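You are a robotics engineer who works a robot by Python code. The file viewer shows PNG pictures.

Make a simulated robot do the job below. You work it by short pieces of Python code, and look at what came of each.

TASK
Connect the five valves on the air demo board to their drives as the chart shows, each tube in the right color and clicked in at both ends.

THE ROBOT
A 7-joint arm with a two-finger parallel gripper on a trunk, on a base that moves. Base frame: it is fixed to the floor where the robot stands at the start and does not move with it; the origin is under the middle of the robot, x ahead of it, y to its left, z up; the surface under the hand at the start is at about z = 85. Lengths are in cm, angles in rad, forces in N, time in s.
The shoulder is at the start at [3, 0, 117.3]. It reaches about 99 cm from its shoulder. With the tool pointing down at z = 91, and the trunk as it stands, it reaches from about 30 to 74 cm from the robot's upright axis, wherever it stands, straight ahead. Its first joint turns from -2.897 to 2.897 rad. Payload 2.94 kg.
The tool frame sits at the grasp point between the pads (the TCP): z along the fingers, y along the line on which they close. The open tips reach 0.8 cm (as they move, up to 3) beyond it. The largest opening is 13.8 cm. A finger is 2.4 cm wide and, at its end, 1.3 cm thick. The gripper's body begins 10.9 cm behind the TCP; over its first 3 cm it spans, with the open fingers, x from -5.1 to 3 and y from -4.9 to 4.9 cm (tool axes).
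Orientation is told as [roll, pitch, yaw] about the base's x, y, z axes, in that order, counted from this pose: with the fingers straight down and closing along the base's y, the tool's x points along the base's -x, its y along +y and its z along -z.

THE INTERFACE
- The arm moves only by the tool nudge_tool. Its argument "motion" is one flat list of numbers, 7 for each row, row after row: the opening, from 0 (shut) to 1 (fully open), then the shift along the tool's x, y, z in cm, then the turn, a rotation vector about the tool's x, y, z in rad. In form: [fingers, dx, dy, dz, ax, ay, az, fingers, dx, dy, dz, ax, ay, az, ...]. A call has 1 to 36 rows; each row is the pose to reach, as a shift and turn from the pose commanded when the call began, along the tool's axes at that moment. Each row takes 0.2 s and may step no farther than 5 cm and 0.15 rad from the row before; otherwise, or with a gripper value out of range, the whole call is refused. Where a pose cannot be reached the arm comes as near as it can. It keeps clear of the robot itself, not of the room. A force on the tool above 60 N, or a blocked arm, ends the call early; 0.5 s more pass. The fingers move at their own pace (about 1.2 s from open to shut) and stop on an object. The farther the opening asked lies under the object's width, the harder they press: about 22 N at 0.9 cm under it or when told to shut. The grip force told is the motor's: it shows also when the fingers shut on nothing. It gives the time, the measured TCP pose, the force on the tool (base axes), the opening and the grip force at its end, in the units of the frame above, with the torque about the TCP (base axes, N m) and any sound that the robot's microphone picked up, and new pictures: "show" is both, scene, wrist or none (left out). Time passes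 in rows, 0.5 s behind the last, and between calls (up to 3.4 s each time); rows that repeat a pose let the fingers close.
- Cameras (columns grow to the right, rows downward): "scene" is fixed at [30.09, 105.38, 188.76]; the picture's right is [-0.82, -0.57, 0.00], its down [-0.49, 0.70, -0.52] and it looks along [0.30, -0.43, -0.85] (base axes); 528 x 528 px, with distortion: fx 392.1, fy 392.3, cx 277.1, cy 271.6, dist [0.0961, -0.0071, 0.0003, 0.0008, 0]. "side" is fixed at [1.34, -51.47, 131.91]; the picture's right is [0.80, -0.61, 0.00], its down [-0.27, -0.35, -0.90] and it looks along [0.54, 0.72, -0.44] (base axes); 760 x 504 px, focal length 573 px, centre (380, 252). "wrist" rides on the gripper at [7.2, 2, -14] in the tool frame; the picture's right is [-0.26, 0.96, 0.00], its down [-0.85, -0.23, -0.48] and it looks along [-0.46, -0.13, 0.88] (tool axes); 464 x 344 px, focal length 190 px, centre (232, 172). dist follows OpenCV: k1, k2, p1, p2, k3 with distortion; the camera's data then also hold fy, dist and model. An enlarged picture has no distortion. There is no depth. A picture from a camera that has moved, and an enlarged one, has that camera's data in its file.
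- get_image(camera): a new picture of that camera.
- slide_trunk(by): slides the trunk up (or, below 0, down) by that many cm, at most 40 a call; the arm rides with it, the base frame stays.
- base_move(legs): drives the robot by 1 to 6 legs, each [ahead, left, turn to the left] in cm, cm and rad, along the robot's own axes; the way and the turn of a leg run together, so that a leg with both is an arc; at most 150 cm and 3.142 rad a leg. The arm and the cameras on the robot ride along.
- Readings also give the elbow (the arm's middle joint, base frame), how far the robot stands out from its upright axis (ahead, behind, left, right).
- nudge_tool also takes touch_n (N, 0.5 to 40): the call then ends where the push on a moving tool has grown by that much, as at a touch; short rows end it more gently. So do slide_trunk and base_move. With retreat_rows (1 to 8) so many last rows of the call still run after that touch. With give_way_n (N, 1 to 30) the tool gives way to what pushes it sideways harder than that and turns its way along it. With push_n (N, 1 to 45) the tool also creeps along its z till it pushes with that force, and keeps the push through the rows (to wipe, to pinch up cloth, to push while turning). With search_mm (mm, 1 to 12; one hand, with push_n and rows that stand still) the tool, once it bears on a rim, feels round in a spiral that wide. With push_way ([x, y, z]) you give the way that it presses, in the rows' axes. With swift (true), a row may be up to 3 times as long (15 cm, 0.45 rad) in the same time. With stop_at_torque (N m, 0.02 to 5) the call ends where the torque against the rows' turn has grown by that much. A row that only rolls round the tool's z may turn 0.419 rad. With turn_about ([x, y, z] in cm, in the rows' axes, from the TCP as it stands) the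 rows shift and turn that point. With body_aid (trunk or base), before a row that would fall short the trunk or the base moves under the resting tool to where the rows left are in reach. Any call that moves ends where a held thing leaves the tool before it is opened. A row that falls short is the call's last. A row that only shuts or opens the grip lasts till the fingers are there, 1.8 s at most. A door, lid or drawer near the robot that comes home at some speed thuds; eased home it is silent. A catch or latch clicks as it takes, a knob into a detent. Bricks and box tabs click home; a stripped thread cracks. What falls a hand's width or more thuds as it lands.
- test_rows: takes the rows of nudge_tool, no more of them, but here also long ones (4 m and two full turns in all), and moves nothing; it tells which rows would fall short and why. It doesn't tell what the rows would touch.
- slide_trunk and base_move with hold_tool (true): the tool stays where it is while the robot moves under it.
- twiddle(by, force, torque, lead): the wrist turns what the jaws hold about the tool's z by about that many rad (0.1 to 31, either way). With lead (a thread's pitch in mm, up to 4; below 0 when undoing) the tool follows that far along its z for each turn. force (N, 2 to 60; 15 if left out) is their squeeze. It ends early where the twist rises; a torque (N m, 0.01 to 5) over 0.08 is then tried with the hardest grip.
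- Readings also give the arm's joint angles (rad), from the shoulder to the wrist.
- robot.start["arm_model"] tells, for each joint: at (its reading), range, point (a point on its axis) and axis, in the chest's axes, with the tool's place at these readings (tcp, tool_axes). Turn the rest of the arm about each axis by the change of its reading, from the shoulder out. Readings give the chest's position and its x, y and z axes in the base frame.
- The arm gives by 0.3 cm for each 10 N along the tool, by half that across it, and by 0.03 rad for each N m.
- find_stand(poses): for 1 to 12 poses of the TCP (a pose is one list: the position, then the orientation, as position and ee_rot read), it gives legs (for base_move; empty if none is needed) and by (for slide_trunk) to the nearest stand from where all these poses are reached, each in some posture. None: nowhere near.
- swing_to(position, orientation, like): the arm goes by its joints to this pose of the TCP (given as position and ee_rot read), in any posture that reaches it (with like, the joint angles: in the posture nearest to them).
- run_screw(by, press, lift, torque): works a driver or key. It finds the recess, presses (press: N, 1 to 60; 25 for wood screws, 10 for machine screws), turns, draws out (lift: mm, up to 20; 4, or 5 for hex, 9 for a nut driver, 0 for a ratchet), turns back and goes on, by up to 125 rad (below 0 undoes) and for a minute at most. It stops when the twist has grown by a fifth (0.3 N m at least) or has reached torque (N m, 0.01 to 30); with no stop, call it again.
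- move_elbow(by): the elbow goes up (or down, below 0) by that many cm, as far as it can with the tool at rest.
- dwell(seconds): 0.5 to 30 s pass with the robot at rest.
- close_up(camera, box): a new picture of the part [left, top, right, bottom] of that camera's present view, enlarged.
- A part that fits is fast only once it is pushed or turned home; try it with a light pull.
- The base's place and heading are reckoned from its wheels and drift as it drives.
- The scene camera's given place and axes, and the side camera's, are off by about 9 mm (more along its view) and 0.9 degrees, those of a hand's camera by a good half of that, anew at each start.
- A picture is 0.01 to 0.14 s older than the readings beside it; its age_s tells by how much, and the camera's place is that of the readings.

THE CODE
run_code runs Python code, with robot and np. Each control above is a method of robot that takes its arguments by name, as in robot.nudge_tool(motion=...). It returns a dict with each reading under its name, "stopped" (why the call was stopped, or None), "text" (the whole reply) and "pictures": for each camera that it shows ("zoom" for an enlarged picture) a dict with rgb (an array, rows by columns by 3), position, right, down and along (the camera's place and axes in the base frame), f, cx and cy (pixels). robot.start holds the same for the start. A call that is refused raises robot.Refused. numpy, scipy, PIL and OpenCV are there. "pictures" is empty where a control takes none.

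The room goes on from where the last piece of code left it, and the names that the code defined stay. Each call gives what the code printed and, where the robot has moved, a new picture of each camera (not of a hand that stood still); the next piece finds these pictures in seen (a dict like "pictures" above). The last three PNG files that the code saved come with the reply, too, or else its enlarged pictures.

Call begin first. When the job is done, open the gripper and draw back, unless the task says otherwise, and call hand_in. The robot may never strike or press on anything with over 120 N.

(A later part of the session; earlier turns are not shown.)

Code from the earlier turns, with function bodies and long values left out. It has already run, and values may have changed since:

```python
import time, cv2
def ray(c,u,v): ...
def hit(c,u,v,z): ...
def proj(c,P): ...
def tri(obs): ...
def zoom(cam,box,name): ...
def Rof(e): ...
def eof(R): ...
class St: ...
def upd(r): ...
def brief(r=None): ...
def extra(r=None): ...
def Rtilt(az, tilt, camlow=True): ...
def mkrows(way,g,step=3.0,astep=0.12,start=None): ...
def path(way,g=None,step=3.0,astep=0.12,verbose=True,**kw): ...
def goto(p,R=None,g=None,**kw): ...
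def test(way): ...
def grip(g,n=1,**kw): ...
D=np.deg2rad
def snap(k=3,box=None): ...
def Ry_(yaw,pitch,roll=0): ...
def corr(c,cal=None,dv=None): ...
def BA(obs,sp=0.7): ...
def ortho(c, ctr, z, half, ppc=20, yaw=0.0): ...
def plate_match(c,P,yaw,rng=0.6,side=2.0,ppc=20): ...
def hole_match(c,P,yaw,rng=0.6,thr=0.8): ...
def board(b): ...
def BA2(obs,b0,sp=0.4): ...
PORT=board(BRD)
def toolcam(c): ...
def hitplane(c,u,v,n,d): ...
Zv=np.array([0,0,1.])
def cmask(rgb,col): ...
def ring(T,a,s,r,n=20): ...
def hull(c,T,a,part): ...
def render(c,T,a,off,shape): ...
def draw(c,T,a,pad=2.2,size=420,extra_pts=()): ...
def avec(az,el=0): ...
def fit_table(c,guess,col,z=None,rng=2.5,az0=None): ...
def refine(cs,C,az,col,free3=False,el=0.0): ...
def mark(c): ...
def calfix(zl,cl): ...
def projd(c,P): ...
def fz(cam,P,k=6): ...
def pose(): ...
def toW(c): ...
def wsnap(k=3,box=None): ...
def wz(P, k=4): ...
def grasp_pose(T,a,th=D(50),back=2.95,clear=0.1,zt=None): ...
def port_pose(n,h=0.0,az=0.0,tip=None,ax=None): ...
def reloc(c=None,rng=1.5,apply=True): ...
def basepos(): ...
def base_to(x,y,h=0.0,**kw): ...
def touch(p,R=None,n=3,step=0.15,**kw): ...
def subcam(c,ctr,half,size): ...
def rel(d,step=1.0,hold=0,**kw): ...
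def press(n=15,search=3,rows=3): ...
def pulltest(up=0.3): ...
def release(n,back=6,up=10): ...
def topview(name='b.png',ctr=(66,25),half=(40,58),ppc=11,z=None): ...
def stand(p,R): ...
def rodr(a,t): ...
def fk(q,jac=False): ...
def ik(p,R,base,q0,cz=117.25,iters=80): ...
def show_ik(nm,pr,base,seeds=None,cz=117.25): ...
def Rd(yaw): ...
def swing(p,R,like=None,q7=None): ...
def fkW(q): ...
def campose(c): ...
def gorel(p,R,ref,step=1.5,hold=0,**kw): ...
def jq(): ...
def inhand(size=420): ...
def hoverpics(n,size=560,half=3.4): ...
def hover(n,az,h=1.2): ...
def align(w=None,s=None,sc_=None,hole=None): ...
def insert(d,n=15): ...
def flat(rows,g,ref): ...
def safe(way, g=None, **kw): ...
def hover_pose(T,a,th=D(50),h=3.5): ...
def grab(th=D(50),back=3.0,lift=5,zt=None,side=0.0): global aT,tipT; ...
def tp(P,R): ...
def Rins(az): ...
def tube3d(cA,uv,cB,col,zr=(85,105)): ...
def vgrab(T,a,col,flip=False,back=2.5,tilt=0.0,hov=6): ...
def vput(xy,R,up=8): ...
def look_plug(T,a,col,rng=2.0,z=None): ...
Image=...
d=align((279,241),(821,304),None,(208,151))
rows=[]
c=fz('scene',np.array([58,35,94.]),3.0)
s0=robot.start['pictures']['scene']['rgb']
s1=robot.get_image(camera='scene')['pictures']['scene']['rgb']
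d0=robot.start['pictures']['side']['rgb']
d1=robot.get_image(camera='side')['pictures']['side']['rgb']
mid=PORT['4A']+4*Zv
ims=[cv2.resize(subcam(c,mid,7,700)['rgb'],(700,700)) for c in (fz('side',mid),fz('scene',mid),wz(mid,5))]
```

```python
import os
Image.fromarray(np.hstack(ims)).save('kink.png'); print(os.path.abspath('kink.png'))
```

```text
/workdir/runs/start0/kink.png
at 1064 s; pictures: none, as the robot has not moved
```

View /workdir/runs/start0/kink.png

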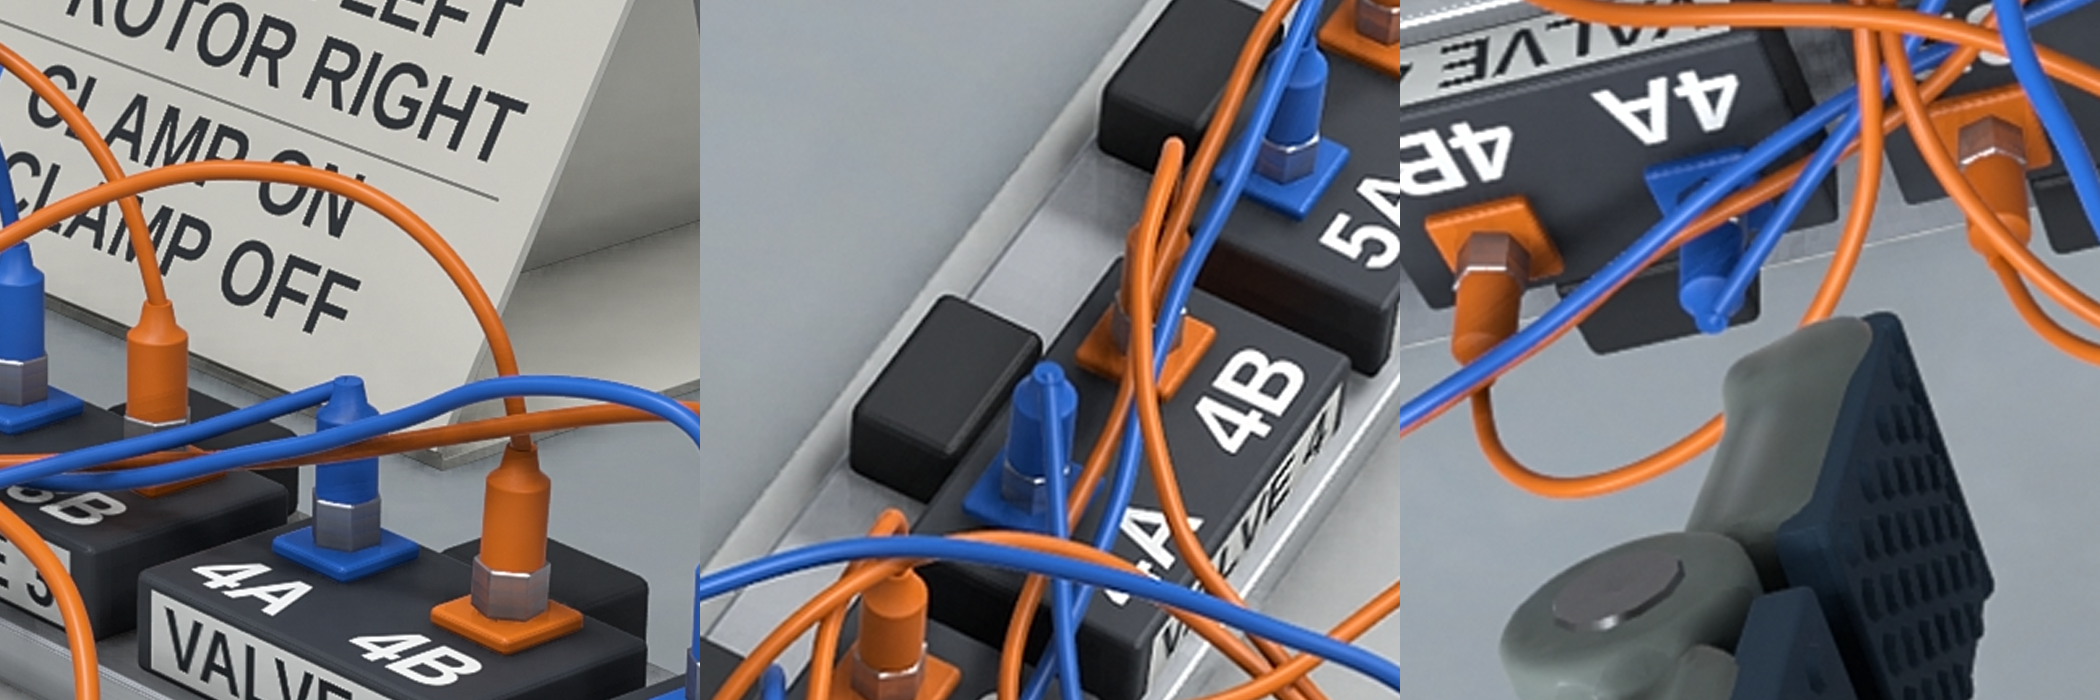

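```python
ok=safe([(np.array([46,34,123.]),Rtilt(D(5),D(25),True))],g=0.18)
grip(1.0,6)
base_to(-6,77,0); r=upd(robot.dwell(seconds=5)); brief(); extra()
c=fz('side',np.array([58,35,94.]),2.2); Image.fromarray(cv2.resize(c['rgb'],(1520,1008),interpolation=cv2.INTER_CUBIC)).save('a.png')
```

```text
t 1065.3 p [46.07, 32.76, 122.84] rot [0.002, -0.441, 0.058] F [0.4, 0.1, 0.5] open 2.43 grip 0.1 stop None
base [-5.95 76.93  0.  ] None
   > stops so far: 2
t 1074.2 p [33.48, 33.09, 122.76] rot [0.001, -0.443, 0.063] F [1.0, 0.6, -0.5] open 13.79 grip 0.0 stop None
   > mean force: [-0.02, -0.01, 0.07]
   > stops so far: 2
at 1074 s; pictures: scene, wrist, side, a.png
```

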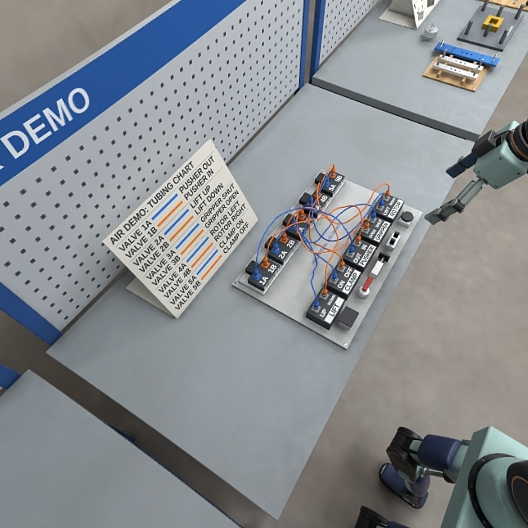

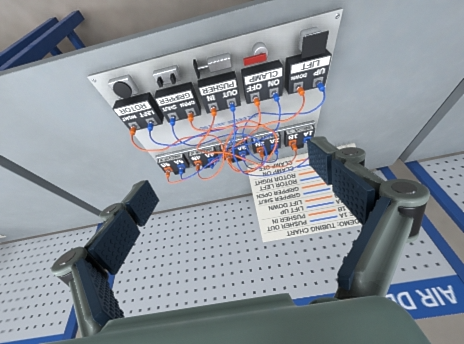

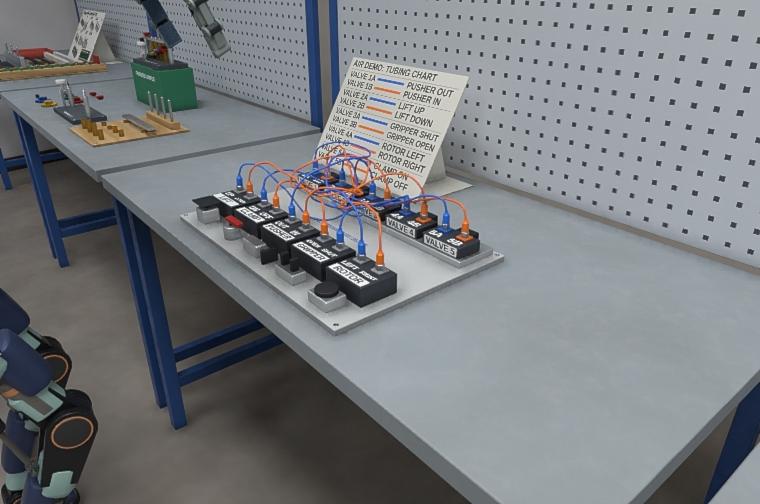

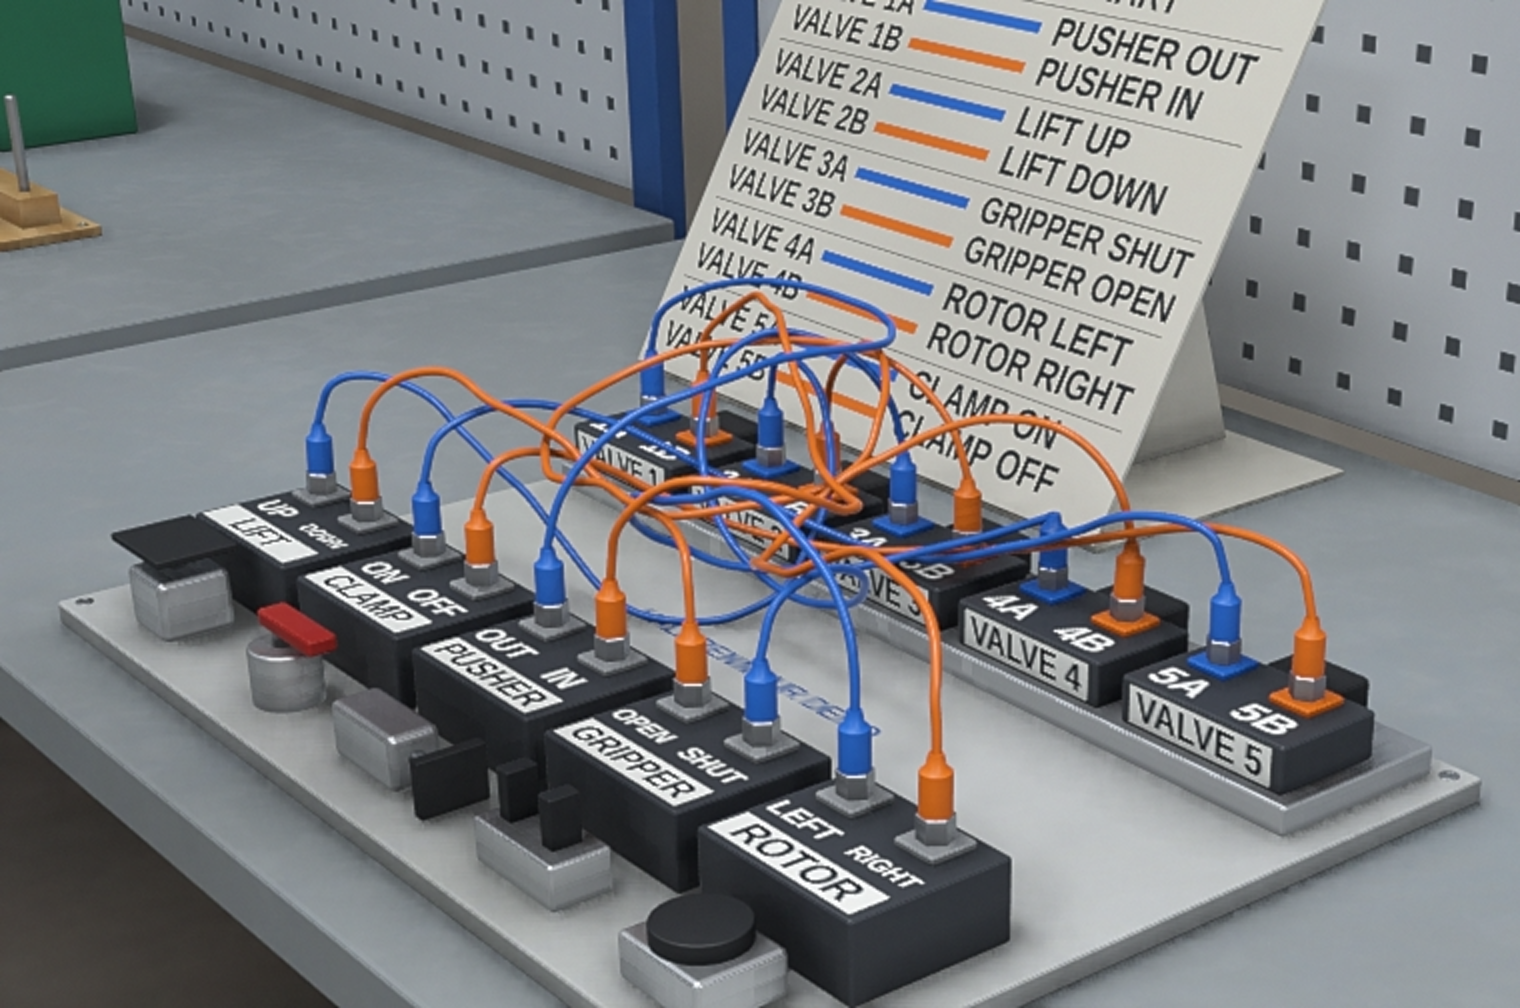

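Request:
hand_in()

```text
Handed in.
```

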